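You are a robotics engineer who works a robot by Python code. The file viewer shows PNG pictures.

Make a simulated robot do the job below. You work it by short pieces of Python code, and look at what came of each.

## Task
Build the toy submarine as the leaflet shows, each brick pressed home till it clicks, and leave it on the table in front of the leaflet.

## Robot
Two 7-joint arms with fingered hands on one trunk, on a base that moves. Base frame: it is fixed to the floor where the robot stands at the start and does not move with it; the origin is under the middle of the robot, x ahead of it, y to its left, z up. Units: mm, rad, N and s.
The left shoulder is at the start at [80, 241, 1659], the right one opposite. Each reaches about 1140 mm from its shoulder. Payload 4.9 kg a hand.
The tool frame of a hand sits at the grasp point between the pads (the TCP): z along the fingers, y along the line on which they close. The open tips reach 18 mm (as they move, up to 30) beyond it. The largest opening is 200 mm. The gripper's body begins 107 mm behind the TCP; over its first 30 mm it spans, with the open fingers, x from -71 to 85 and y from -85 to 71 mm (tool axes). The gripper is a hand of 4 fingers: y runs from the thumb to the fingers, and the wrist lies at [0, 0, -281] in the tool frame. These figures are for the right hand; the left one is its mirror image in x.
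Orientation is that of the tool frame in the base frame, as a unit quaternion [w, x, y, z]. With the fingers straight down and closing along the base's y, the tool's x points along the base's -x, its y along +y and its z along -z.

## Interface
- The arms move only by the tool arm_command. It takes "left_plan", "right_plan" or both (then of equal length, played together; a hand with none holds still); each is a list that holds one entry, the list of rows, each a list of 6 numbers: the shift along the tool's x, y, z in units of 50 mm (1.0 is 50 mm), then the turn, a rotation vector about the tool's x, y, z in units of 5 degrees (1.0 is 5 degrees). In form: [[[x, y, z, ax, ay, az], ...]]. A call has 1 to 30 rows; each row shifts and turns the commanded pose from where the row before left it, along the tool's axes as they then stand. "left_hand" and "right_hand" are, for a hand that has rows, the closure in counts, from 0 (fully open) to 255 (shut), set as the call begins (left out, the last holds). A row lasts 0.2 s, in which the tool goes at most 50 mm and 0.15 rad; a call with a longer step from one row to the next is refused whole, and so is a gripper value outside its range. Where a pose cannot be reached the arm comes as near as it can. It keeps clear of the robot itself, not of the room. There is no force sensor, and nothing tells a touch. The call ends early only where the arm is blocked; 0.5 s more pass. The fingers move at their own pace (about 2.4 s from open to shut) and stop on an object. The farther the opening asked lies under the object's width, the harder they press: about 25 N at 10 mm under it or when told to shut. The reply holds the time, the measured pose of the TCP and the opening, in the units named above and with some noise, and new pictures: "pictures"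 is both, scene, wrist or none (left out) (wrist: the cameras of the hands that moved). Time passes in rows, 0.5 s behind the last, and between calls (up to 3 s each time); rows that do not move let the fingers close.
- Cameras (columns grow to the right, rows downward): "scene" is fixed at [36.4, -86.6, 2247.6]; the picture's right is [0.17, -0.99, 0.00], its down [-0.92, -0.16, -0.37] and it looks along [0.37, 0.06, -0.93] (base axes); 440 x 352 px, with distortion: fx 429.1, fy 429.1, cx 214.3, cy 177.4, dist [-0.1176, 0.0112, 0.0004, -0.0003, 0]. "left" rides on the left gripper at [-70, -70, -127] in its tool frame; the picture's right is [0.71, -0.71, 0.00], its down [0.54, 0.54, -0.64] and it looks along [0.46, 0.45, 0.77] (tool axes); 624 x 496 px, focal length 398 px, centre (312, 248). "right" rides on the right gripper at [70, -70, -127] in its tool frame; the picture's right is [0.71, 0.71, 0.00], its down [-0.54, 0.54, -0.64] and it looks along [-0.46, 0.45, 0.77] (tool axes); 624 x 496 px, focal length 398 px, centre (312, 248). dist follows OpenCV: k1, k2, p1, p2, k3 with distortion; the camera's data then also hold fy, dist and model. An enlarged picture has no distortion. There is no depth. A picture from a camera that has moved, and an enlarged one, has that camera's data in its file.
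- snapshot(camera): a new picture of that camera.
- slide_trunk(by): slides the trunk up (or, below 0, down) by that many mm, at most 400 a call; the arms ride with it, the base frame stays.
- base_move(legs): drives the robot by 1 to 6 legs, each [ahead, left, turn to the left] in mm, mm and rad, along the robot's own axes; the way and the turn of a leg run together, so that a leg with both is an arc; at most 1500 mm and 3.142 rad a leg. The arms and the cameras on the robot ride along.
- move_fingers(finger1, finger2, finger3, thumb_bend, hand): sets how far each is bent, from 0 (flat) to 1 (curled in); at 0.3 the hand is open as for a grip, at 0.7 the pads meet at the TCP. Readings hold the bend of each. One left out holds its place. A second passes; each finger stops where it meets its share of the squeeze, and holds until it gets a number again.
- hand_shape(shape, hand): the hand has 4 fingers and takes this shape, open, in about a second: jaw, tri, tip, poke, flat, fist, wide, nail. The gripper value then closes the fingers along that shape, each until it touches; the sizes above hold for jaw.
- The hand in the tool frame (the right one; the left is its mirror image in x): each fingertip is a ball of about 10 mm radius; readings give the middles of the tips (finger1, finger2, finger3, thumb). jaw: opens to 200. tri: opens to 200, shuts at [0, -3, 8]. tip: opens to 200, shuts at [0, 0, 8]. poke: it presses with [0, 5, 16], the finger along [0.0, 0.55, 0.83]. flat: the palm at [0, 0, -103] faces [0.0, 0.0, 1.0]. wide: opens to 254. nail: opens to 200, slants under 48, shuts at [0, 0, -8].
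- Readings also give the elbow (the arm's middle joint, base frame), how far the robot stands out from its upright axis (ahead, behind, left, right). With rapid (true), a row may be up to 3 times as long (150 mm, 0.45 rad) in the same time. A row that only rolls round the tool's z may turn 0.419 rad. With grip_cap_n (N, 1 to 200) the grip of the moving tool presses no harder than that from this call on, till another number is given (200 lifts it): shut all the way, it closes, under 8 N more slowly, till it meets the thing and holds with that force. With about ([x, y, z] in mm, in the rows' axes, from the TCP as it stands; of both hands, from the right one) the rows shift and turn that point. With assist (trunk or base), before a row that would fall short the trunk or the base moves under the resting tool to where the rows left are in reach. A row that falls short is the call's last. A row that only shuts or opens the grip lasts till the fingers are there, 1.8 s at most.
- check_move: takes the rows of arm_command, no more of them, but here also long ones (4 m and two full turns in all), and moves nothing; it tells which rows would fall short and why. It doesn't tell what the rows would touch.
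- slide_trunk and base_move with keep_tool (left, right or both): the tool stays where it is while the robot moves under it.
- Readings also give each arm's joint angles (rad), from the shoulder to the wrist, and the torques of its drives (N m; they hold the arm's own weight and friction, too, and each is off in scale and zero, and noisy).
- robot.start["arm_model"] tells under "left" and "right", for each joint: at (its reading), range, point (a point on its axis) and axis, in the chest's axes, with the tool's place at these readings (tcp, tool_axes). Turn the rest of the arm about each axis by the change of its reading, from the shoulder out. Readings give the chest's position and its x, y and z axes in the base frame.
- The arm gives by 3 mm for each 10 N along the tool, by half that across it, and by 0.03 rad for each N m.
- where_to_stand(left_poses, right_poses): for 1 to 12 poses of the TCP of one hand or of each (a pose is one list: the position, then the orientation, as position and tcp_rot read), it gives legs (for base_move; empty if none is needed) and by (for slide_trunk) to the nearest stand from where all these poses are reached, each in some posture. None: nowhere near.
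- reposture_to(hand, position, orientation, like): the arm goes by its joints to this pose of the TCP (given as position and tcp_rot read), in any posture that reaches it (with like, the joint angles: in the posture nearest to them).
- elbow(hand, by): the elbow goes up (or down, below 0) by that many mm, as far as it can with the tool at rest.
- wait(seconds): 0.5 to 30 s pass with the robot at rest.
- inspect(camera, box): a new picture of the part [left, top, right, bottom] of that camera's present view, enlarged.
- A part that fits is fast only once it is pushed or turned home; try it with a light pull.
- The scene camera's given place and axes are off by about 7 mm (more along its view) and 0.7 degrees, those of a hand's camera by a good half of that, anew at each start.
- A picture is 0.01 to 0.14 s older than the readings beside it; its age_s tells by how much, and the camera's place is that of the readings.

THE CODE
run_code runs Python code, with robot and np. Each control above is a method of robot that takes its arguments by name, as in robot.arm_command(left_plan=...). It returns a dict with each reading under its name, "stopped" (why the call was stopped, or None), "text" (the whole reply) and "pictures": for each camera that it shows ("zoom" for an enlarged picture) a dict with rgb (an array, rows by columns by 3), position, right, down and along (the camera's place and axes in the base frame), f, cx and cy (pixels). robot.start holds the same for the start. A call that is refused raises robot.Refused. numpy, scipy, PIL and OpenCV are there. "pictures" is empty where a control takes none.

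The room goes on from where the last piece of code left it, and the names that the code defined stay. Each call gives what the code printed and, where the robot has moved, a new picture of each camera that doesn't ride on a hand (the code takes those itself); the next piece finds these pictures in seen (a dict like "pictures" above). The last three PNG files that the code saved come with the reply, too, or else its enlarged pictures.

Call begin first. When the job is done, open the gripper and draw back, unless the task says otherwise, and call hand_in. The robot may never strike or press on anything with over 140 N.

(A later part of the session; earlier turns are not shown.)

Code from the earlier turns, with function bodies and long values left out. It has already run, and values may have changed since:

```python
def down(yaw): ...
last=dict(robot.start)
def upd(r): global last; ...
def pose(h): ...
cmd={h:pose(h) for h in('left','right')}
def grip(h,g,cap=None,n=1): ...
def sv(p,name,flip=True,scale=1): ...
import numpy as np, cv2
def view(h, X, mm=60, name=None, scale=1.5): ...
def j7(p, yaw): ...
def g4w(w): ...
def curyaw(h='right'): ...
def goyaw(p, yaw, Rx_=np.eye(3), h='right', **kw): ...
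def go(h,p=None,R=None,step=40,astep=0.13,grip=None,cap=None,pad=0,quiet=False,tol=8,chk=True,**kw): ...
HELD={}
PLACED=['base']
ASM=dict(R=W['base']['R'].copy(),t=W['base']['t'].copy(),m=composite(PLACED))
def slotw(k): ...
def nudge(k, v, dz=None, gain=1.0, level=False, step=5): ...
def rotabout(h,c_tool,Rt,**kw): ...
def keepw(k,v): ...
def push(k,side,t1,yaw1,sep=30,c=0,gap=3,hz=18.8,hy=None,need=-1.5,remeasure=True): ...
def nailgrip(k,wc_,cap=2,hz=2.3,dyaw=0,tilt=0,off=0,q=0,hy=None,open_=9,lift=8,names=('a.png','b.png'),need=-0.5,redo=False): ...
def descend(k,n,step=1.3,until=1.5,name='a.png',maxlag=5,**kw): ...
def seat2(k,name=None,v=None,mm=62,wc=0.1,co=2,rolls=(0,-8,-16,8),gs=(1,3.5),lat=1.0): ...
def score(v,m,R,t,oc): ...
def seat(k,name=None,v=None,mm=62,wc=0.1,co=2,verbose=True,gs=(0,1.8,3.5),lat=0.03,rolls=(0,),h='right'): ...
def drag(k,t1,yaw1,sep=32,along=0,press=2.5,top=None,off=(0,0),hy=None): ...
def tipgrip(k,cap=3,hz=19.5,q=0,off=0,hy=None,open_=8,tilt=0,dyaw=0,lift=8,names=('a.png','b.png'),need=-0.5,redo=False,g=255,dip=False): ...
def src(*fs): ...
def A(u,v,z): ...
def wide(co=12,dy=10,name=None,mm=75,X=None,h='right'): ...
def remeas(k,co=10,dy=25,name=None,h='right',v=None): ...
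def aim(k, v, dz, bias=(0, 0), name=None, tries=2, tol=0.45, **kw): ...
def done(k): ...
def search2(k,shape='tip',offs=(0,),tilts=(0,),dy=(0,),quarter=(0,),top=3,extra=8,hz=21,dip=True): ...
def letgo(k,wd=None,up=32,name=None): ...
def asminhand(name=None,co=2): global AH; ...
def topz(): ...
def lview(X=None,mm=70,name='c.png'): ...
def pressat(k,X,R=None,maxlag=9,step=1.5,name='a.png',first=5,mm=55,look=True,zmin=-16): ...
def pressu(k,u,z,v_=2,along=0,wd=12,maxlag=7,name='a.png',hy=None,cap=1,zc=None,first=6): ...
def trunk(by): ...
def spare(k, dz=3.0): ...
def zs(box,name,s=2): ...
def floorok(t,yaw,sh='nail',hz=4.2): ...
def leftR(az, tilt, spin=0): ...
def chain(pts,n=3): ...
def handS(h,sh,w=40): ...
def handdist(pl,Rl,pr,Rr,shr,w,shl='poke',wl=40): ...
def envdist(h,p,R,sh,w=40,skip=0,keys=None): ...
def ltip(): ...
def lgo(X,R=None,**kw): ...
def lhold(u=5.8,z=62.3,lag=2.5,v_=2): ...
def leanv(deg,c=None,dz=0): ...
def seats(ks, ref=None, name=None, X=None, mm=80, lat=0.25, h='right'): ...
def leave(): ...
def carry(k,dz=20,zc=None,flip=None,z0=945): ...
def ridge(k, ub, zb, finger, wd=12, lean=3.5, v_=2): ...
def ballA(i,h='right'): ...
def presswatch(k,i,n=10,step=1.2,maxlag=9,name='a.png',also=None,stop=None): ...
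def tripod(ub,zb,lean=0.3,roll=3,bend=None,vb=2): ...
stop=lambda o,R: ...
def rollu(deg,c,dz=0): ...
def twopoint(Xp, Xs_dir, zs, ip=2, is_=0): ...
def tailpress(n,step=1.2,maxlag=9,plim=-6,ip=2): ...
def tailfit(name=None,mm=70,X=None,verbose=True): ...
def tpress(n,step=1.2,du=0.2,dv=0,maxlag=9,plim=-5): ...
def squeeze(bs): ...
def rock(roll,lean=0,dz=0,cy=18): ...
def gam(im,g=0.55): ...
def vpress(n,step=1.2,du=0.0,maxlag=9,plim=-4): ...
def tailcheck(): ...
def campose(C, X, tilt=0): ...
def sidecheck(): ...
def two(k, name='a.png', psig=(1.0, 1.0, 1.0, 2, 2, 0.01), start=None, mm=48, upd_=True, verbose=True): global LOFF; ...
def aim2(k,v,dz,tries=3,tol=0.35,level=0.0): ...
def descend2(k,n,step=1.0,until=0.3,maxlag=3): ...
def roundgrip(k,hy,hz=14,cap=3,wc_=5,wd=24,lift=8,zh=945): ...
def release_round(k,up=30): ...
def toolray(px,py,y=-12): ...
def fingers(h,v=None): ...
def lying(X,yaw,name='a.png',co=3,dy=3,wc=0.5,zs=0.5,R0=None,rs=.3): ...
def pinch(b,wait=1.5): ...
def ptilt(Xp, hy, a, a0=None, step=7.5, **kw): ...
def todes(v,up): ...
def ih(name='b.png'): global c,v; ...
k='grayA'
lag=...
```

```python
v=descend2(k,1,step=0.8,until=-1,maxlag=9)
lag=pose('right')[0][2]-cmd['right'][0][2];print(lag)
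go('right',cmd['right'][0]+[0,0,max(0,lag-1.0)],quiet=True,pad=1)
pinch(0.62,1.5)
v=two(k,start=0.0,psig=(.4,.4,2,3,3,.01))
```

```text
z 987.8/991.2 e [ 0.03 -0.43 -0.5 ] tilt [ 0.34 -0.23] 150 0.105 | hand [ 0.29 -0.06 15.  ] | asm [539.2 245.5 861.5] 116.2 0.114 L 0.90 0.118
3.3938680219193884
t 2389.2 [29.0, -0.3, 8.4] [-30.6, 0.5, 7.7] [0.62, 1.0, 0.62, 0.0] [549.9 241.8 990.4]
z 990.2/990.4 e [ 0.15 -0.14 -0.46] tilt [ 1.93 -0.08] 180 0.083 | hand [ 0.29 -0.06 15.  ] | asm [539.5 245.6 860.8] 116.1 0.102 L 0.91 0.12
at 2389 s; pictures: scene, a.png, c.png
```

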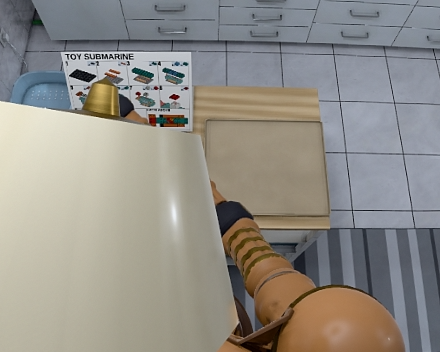

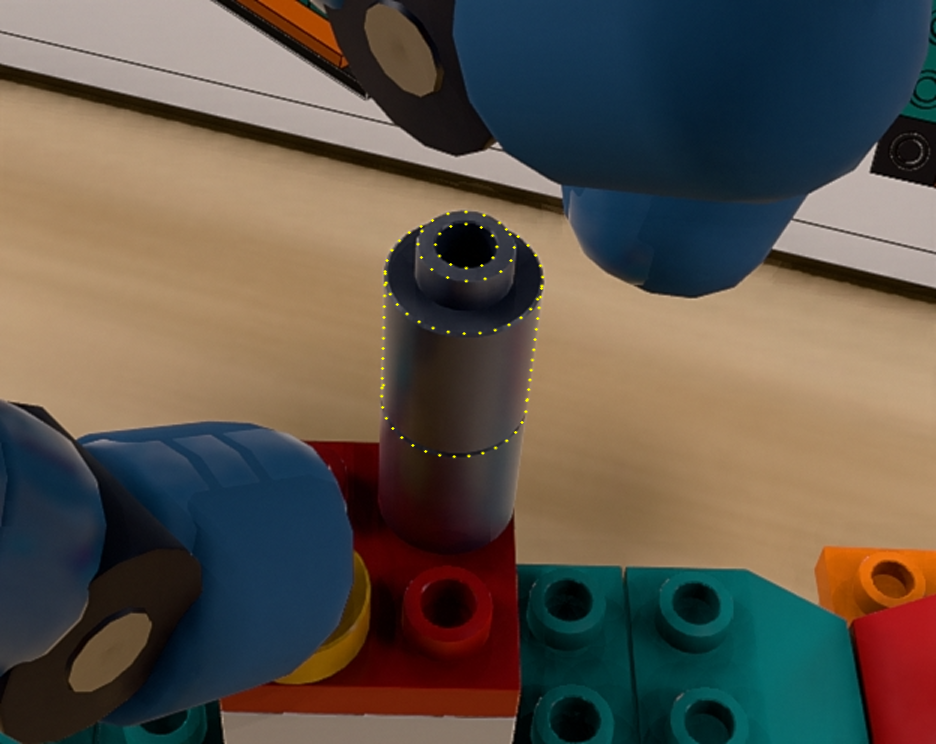

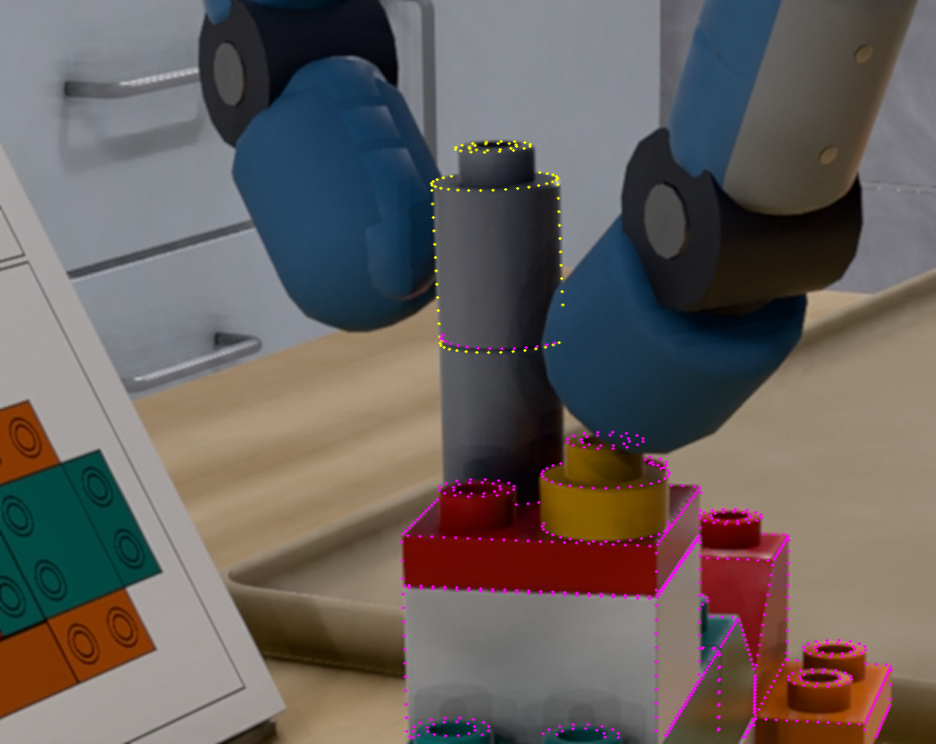

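```python
go('right',cmd['right'][0]+[0,0,40],step=5,pad=1,quiet=True)
v=two(k,start=0.0,psig=(.4,.4,2,3,3,.01))
b=view('left',A(2.5,1.5,115),26);sv(b['rgb'] if False else b,'b.png') if False else None
from PIL import Image
Image.fromarray(b['rgb']).save('b.png')
```

```text
z 1030.2/1031.5 e [ 0.18 -0.03 -0.52] tilt [ 1.02 -0.49] 196 0.095 | hand [ 0.29 -0.06 15.  ] | asm [538.8 245.9 862.4] 116.4 0.094 L 0.90 0.116
at 2391 s; pictures: scene, a.png, c.png, b.png
```

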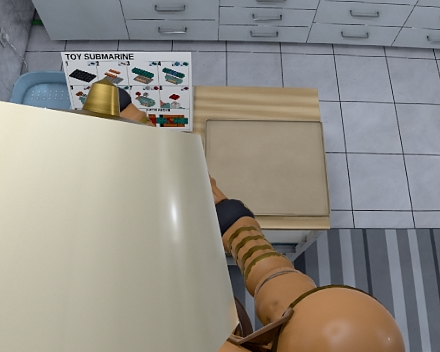

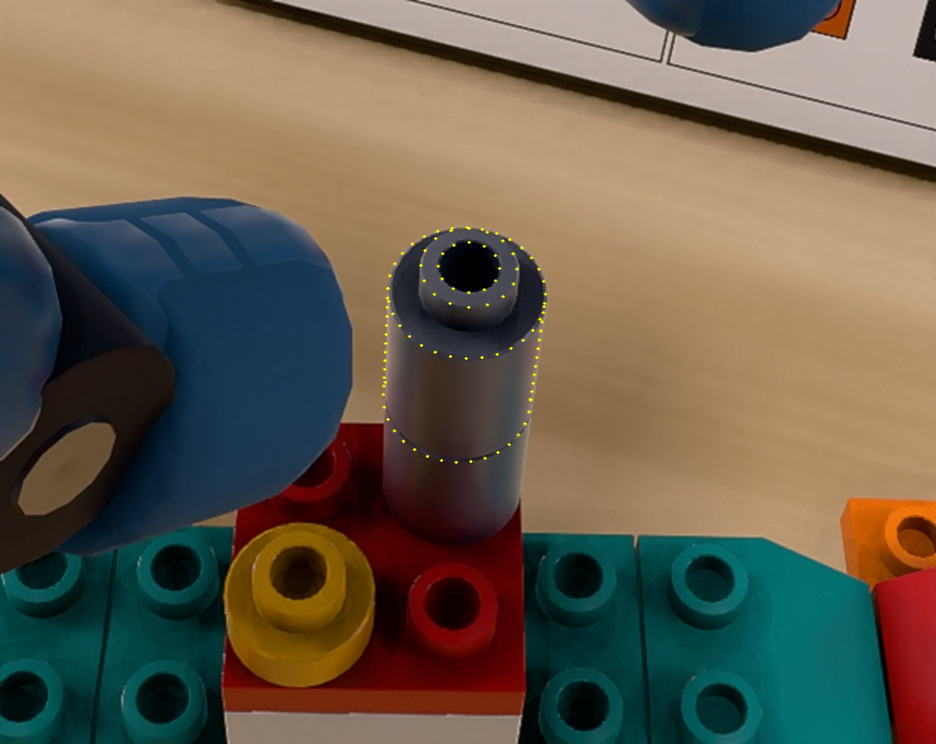

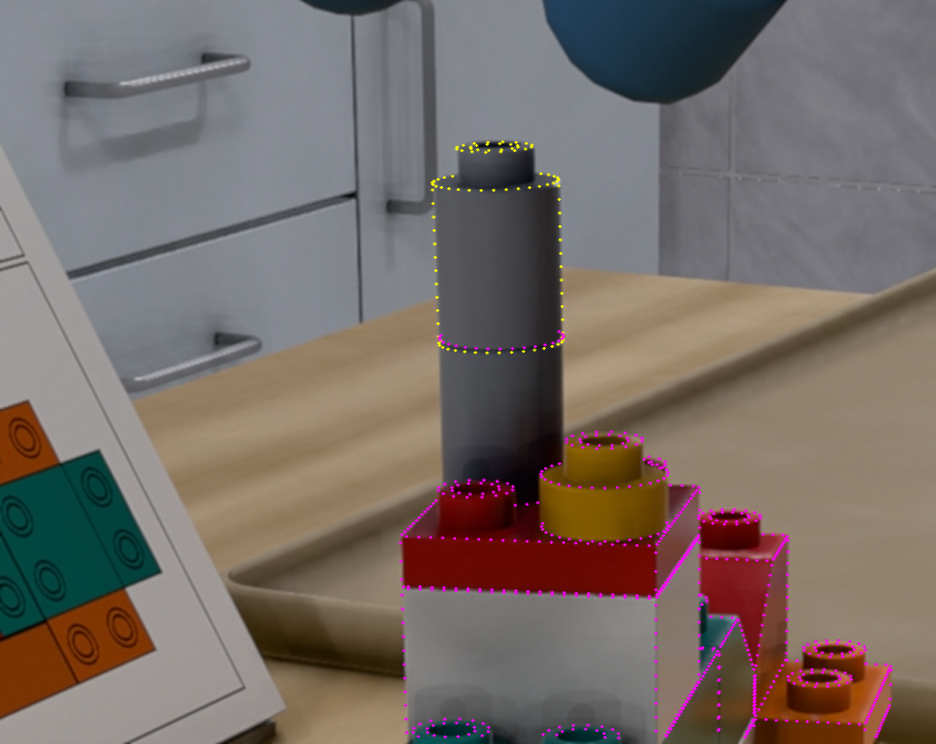

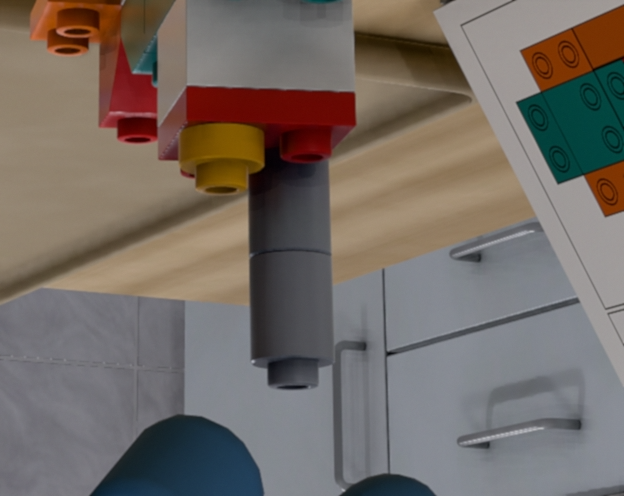

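```python
done(k)
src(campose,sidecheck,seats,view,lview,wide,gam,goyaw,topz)
print(PLACED);print(cmd['left'][0],cmd['right'][0],curyaw())
```

```text
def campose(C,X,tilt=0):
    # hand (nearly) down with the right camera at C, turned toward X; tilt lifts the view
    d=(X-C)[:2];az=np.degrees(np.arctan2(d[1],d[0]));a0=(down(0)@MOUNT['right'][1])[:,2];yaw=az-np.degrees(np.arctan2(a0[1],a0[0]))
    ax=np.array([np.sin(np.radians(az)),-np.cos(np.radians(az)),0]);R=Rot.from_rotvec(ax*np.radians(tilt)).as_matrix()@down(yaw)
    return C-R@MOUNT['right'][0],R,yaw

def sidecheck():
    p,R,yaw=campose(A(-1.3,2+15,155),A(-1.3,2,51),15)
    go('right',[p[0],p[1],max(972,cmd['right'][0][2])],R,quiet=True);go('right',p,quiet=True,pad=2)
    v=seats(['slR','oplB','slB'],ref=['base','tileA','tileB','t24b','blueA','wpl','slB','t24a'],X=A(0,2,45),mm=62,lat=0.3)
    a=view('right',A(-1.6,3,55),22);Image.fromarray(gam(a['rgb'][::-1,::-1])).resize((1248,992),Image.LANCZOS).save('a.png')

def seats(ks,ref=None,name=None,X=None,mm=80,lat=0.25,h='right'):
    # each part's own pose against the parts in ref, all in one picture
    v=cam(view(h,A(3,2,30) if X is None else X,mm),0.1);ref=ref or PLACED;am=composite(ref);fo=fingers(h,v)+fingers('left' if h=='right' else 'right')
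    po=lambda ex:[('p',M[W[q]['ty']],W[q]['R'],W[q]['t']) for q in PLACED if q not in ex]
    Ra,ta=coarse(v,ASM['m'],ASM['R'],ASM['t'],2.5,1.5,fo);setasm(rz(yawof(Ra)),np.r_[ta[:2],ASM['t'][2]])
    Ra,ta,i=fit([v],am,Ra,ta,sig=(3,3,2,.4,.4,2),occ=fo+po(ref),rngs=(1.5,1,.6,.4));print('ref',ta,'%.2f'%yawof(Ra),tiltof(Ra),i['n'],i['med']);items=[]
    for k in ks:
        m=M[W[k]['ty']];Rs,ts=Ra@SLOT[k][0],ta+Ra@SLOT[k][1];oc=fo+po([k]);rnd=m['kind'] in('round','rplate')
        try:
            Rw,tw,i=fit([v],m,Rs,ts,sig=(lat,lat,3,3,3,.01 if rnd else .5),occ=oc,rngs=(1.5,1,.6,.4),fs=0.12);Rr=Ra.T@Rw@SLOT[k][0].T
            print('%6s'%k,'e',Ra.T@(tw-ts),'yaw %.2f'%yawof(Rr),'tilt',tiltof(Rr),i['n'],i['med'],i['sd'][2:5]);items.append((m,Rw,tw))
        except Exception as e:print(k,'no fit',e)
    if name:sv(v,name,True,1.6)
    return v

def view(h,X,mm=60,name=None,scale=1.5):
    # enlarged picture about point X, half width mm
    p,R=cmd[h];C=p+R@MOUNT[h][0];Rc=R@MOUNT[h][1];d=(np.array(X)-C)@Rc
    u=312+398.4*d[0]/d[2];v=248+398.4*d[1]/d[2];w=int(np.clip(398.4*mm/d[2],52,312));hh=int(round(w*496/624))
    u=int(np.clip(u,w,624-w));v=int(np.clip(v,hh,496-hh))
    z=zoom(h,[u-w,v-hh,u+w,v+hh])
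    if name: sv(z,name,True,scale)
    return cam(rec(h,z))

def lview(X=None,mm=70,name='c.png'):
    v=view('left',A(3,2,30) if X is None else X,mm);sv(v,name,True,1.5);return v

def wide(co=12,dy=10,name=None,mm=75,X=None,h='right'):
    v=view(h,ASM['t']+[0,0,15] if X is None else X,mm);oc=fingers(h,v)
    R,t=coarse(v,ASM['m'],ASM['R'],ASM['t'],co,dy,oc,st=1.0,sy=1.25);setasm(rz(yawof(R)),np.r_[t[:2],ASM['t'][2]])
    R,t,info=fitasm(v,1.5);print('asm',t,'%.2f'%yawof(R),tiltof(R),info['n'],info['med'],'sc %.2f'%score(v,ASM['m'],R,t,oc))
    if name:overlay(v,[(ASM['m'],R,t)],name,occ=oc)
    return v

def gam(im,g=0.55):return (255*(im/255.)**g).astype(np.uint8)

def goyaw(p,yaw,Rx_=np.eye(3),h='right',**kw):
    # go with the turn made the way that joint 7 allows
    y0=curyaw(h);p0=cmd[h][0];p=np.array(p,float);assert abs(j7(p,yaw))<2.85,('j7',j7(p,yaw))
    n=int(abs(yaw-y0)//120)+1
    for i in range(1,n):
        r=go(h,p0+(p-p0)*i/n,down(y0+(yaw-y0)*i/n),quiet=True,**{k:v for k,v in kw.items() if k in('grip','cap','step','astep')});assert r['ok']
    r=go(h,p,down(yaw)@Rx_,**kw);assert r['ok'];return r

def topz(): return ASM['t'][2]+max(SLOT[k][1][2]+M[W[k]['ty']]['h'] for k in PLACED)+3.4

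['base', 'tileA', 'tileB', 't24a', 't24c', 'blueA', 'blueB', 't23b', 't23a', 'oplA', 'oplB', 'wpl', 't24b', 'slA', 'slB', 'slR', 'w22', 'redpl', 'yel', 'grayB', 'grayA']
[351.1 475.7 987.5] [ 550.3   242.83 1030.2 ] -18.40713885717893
at 2391 s; pictures: none, as the robot has not moved
```

```python
go('right',cmd['right'][0]+[0,0,25],step=12,quiet=True)
print(topz(),cmd['right'][0])
go('right',[570,20,1055],step=30,quiet=True)
goyaw([570,-40,1040],-84,quiet=True)
go('right',None,cap=15,pad=1,quiet=True)
pinch(0.35,1.5)
upd(robot.move_fingers(finger2=0.35,thumb_bend=0.3,hand='right'));upd(robot.wait(seconds=6))
print(last['right_bend'],last['right_shape'])
upd(robot.hand_shape(shape='tip',hand='right'));upd(robot.wait(seconds=2))
print(last['right_bend'],last['right_shape'],last['right_fingertips'])
lview(A(3,2,70),85)
```

```text
998.9 [ 550.3   242.83 1055.2 ]
t 2400.5 [96.6, -0.2, 8.5] [-96.6, -0.2, 8.4] [0.35, 1.0, 0.35, 0.0] [ 570.6  -40.7 1039.5]
[0.35, 0.35, 0.35, 0.31] fingers
[0.0, 0.3, 0.0, 0.3] tip [[145.5, 0.3, -12.8], [-0.5, 110.8, 8.9], [-145.8, 0.1, -13.9], [0.1, -109.4, 9.0]]
at 2411 s; pictures: scene, c.png
```

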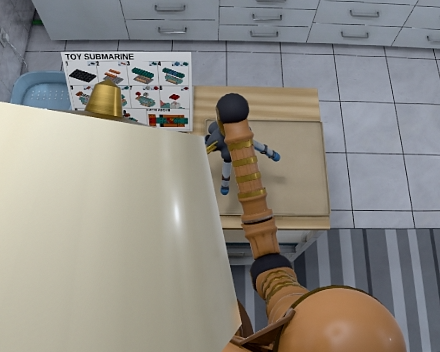

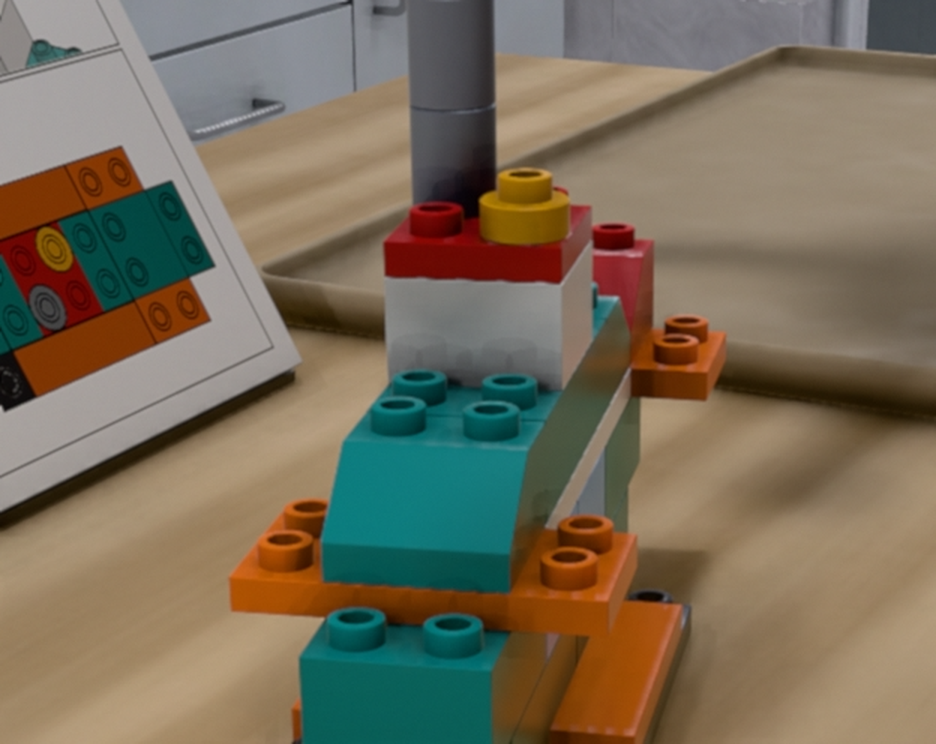

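```python
grip('right',g4w(60),cap=5,n=10)
p,R,yaw=campose(A(3,2+17.5,168),A(3,2,80),15)
print(p,yaw,curyaw(),j7(p,yaw))
for f in last['right_fingertips']:
    w=p+R@np.array(f);print(w.round(0),(ASM['R'].T@(w-ASM['t'])).round(0))
```

```text
[407.88 179.9  929.53] -18.69722885767295 -84.0 -0.5146823665602531
[273. 226. 914.] [100. 247.  53.]
[421. 218. 930.] [ 27. 118.  68.]
[540. 130. 970.] [-104.   51.  108.]
[397. 142. 914.] [-30. 173.  53.]
at 2415 s; pictures: scene
```

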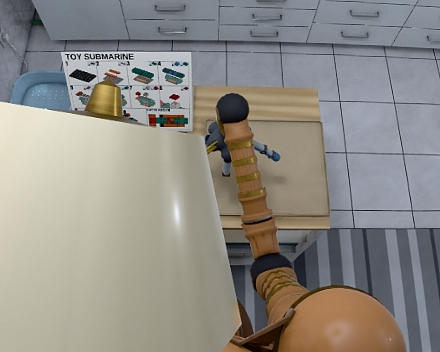

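```python
go('right',[430,60,1040],down(-50),quiet=True)
go('right',[p[0],p[1],1040],R,quiet=True);go('right',p,step=25,quiet=True,pad=2)
v=seats(['grayA','grayB','yel','redpl','w22'],ref=['base','tileA','tileB','t24a','t24b','t24c','wpl','slA','slB','oplA'],X=A(3,2,75),mm=100,lat=0.3)
Image.fromarray(gam(v['rgb'][::-1,::-1],0.7)).resize((1248,992),Image.LANCZOS).save('a.png')
a=view('right',A(3,2,108),36);Image.fromarray(gam(a['rgb'][::-1,::-1])).resize((1248,992),Image.LANCZOS).save('b.png')
```

```text
ref [539.27 244.54 862.04] 116.47 [-0.07  0.23] 1209 0.168
 grayA e [ 0.05 -0.03 -0.57] yaw 0.00 tilt [5.13 0.09] 82 0.119 [0.07 0.52 0.67]
 grayB e [ 0.11 -0.05  0.41] yaw -0.00 tilt [-1.83  0.09] 54 0.09 [0.19 0.6  0.99]
   yel e [0.05 0.01 0.1 ] yaw -0.03 tilt [-2.42  1.4 ] 79 0.202 [0.09 0.68 0.64]
 redpl e [ 0.11 -0.07  0.09] yaw -0.08 tilt [0.18 0.03] 113 0.112 [0.12 0.32 0.36]
   w22 e [0.12 0.13 0.5 ] yaw -0.09 tilt [-1.72 -0.16] 76 0.049 [0.33 0.46 0.82]
at 2420 s; pictures: scene, a.png, b.png
```

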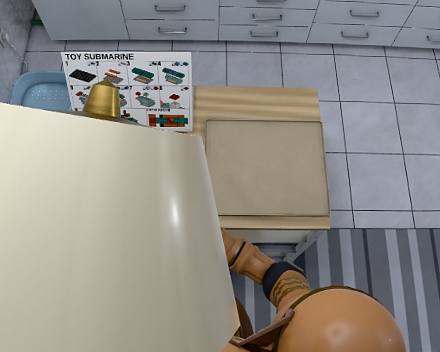

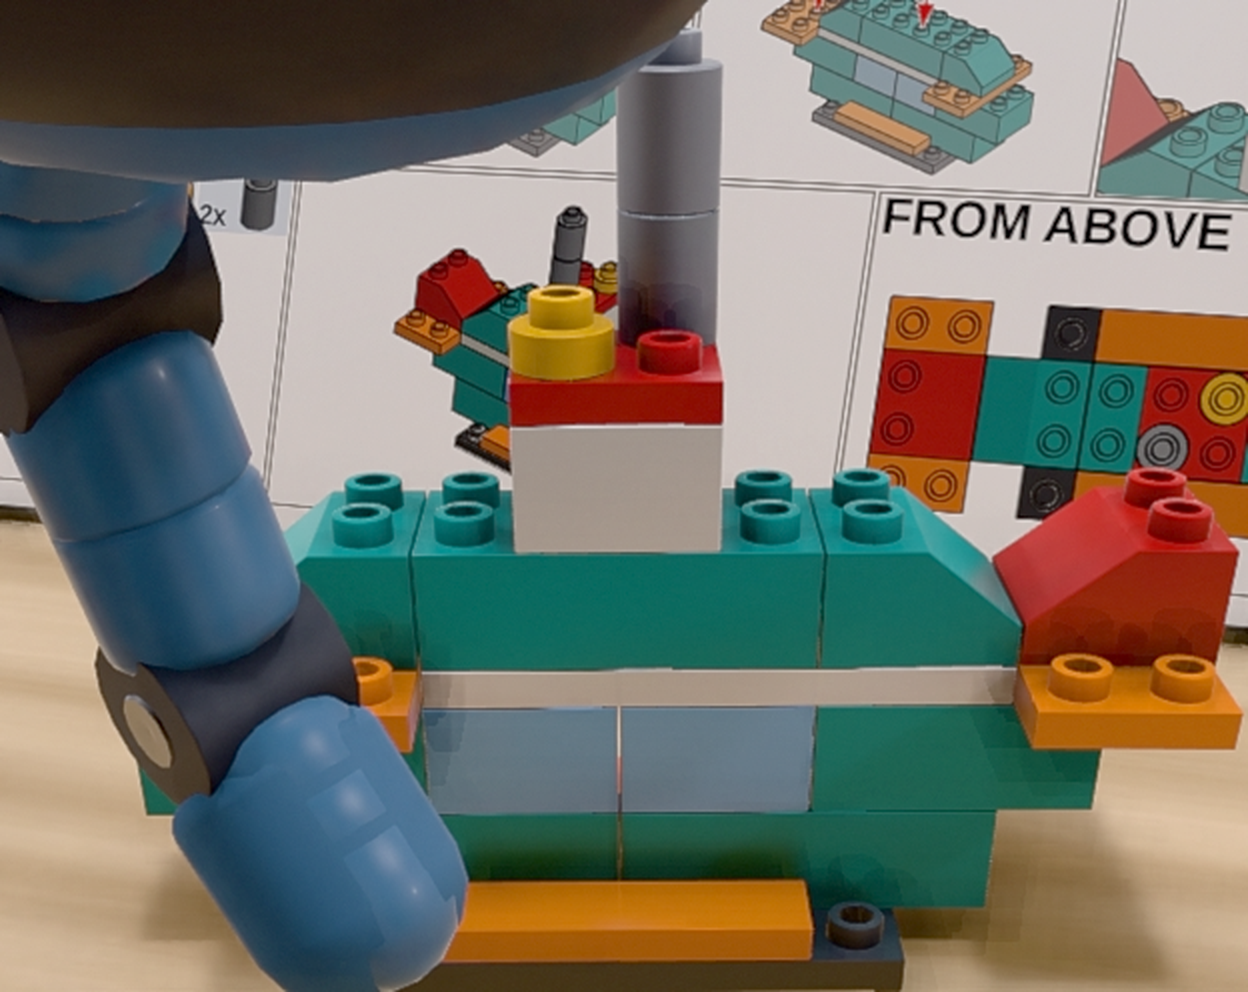

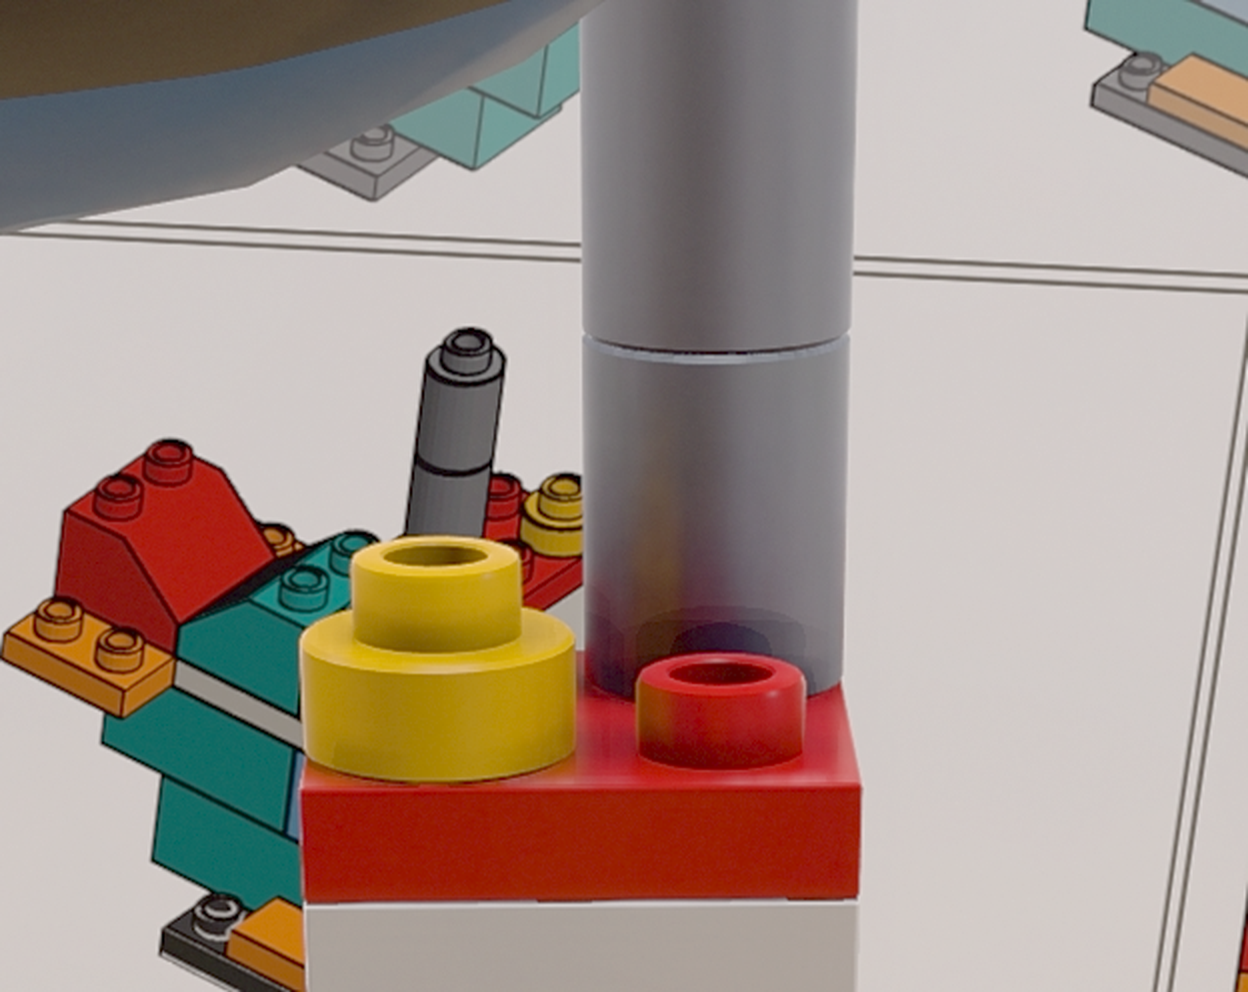

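```python
def towerlean(h='left',name='a.png'):
    v=view(h,A(2.5,1.5,115),26);im=v['rgb'][::-1,::-1]
    Image.fromarray(gam(im,0.7)).resize((1248,992),Image.LANCZOS).save(name)
    return v
vl=towerlean()
print(vl.keys())
```

```text
dict_keys(['position', 'right', 'down', 'along', 'f', 'cx', 'cy', 'age_s', 'rgb', 'h', 'tp', 'tR', 'cp', 'cR', 'P0', 'R0', 'C', 'R'])
at 2420 s; pictures: a.png
```

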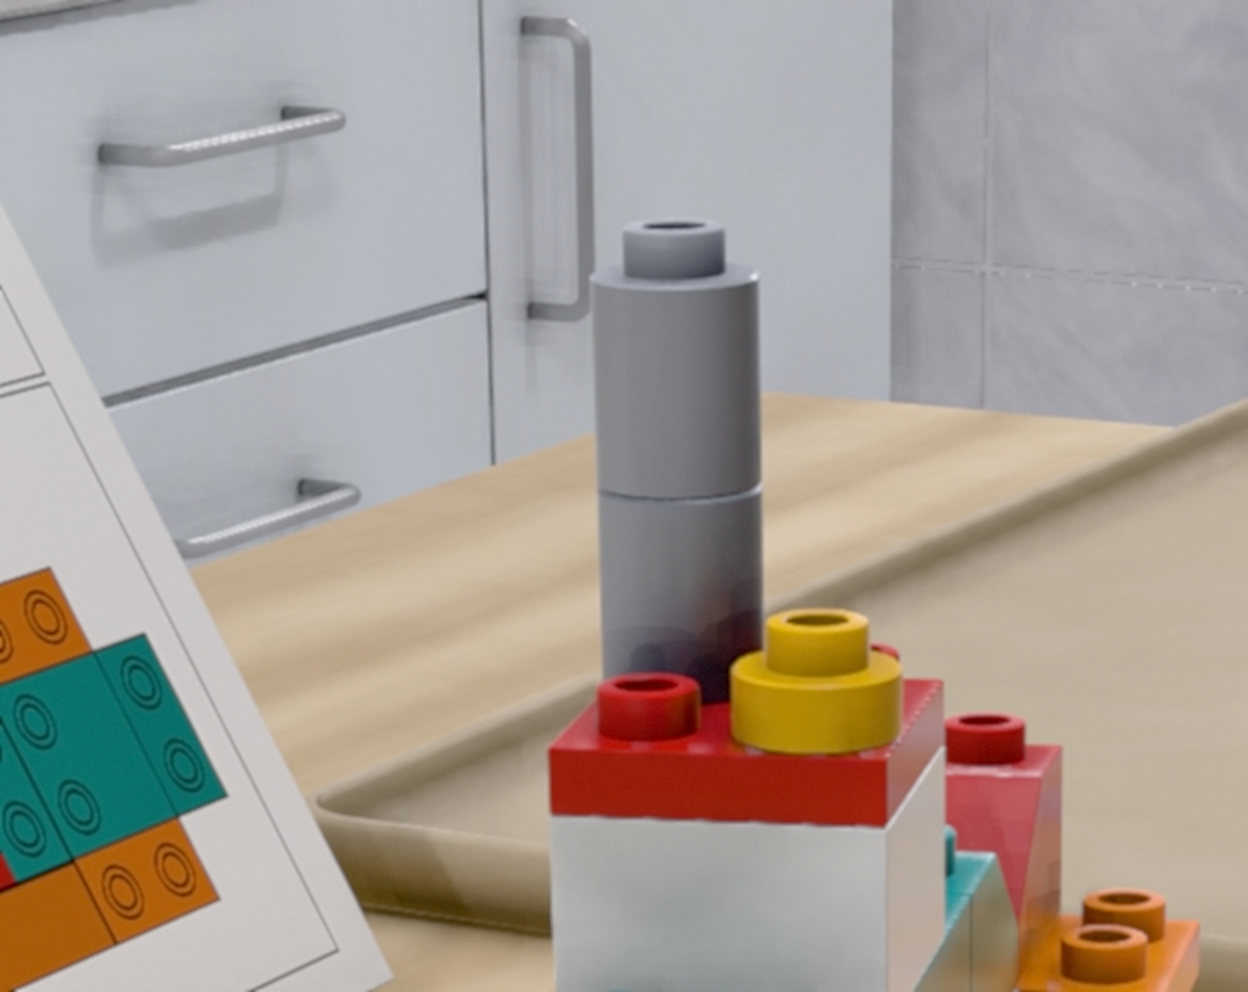

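```python
v=seats(['slR','oplB','slB','t24b','wpl'],ref=['base','tileA','tileB','t24a','t24c','blueA','blueB'],X=A(1,2,45),mm=75,lat=0.3)
go('right',[p[0],p[1],1060],step=25,quiet=True)
grip('right',0,cap=15,n=8)
a=view('right',A(3,2,65),115);Image.fromarray(gam(a['rgb'][::-1,::-1],0.7)).resize((1248,992),Image.LANCZOS).save('a.png')
lview(A(3,2,65),105)
```

```text
ref [539.07 243.91 862.84] 115.54 [-0.01 -0.85] 607 0.104
   slR e [ 0.59 -0.28 -0.64] yaw 0.22 tilt [ 1.64 -0.88] 178 0.09 [0.1  0.18 0.2 ]
  oplB e [ 0.55 -0.27 -0.84] yaw -0.04 tilt [ 1.32 -0.97] 146 0.093 [0.23 0.29 0.36]
   slB e [ 0.4  -0.17 -0.54] yaw 0.67 tilt [ 1.36 -0.61] 193 0.092 [0.1  0.16 0.17]
  t24b e [ 0.07 -0.21 -0.42] yaw 0.48 tilt [ 1.51 -0.19] 268 0.088 [0.08 0.11 0.15]
   wpl e [ 0.27  0.   -0.74] yaw -0.06 tilt [3.5  0.05] 142 0.035 [0.4  0.57 1.14]
at 2425 s; pictures: scene, a.png, c.png
```

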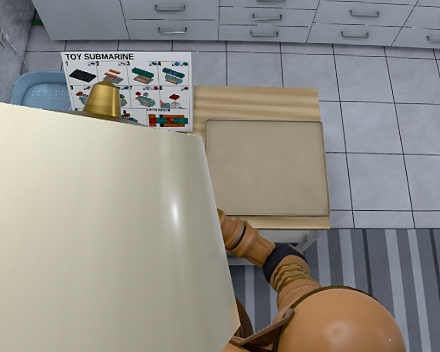

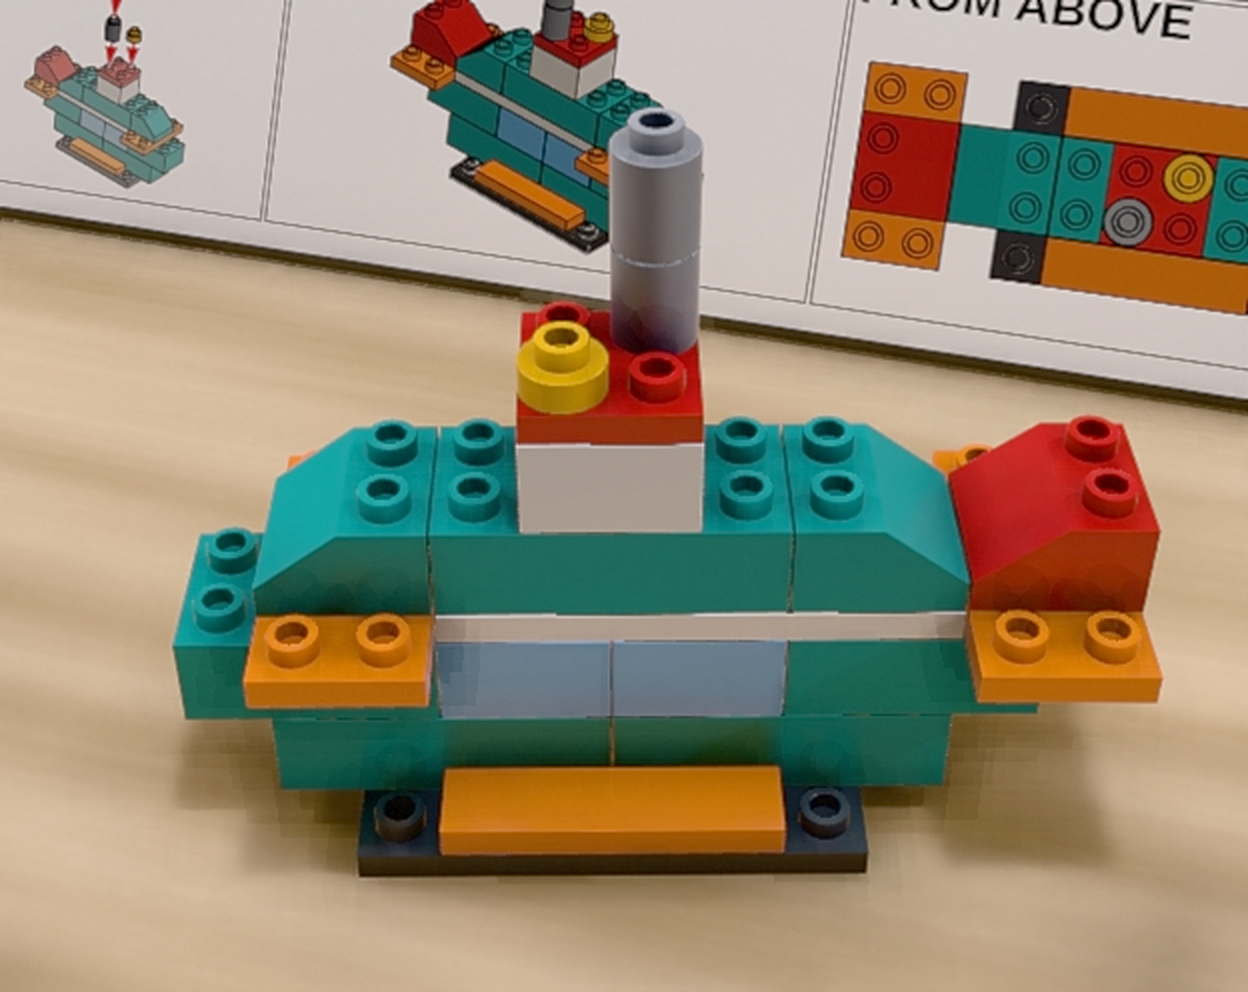

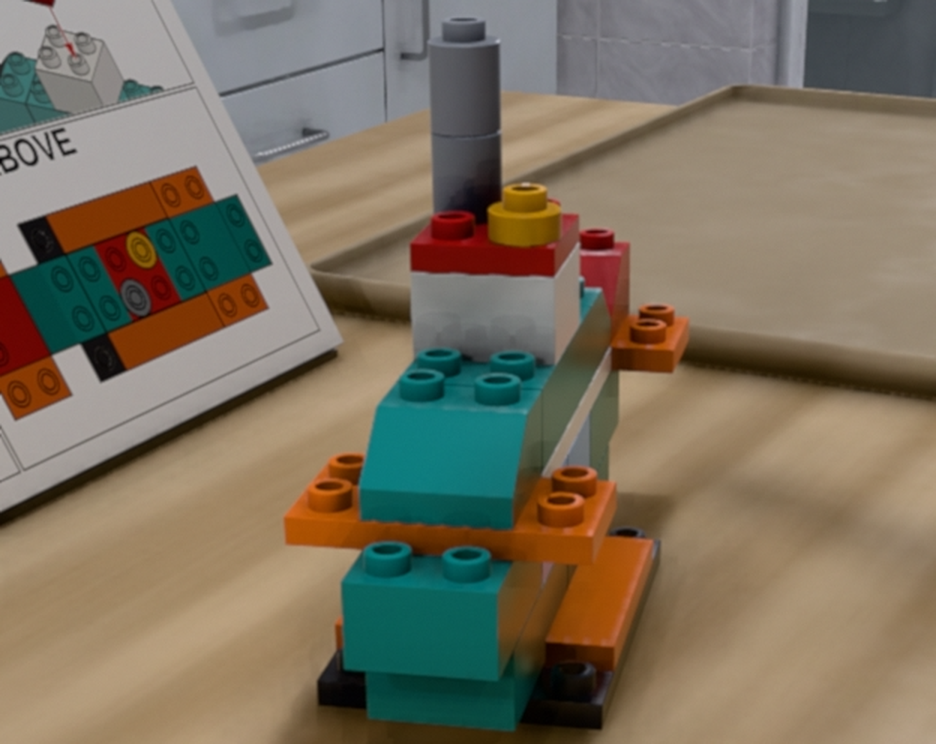

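```python
go('right',[400,100,1120],step=30,quiet=True)
go('right',[420,-160,1130],down(-70),step=40,quiet=False)
pl=cmd['left'][0]
try:
    go('left',pl+[-30,30,110],step=25)
except Exception as e:print(e)
upd(robot.wait(seconds=3))
print(last['left_width'],last['right_width'])
lview(A(3,2,65),220)
```

```text
right at [ 421.8 -160.9 1130.8] err [ 1.8 -0.9  0.8] rot err [ 0.09 -0.07  0.11] w 199.3
left at [ 320.9  506.1 1097.9] err [-0.2  0.4  0.4] rot err [ 0.27  0.01 -0.13] w 252.0
252.0 199.3
at 2434 s; pictures: scene, c.png
```

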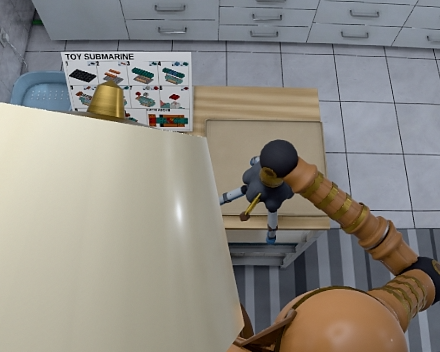

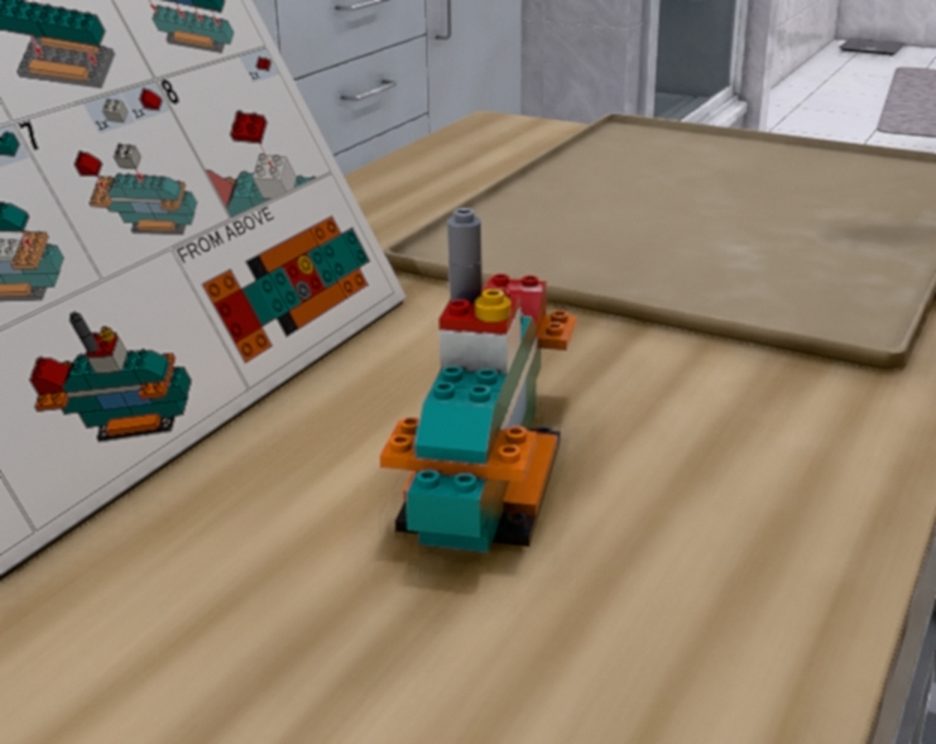

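Request:
hand_in()

```text
Handed in.
```

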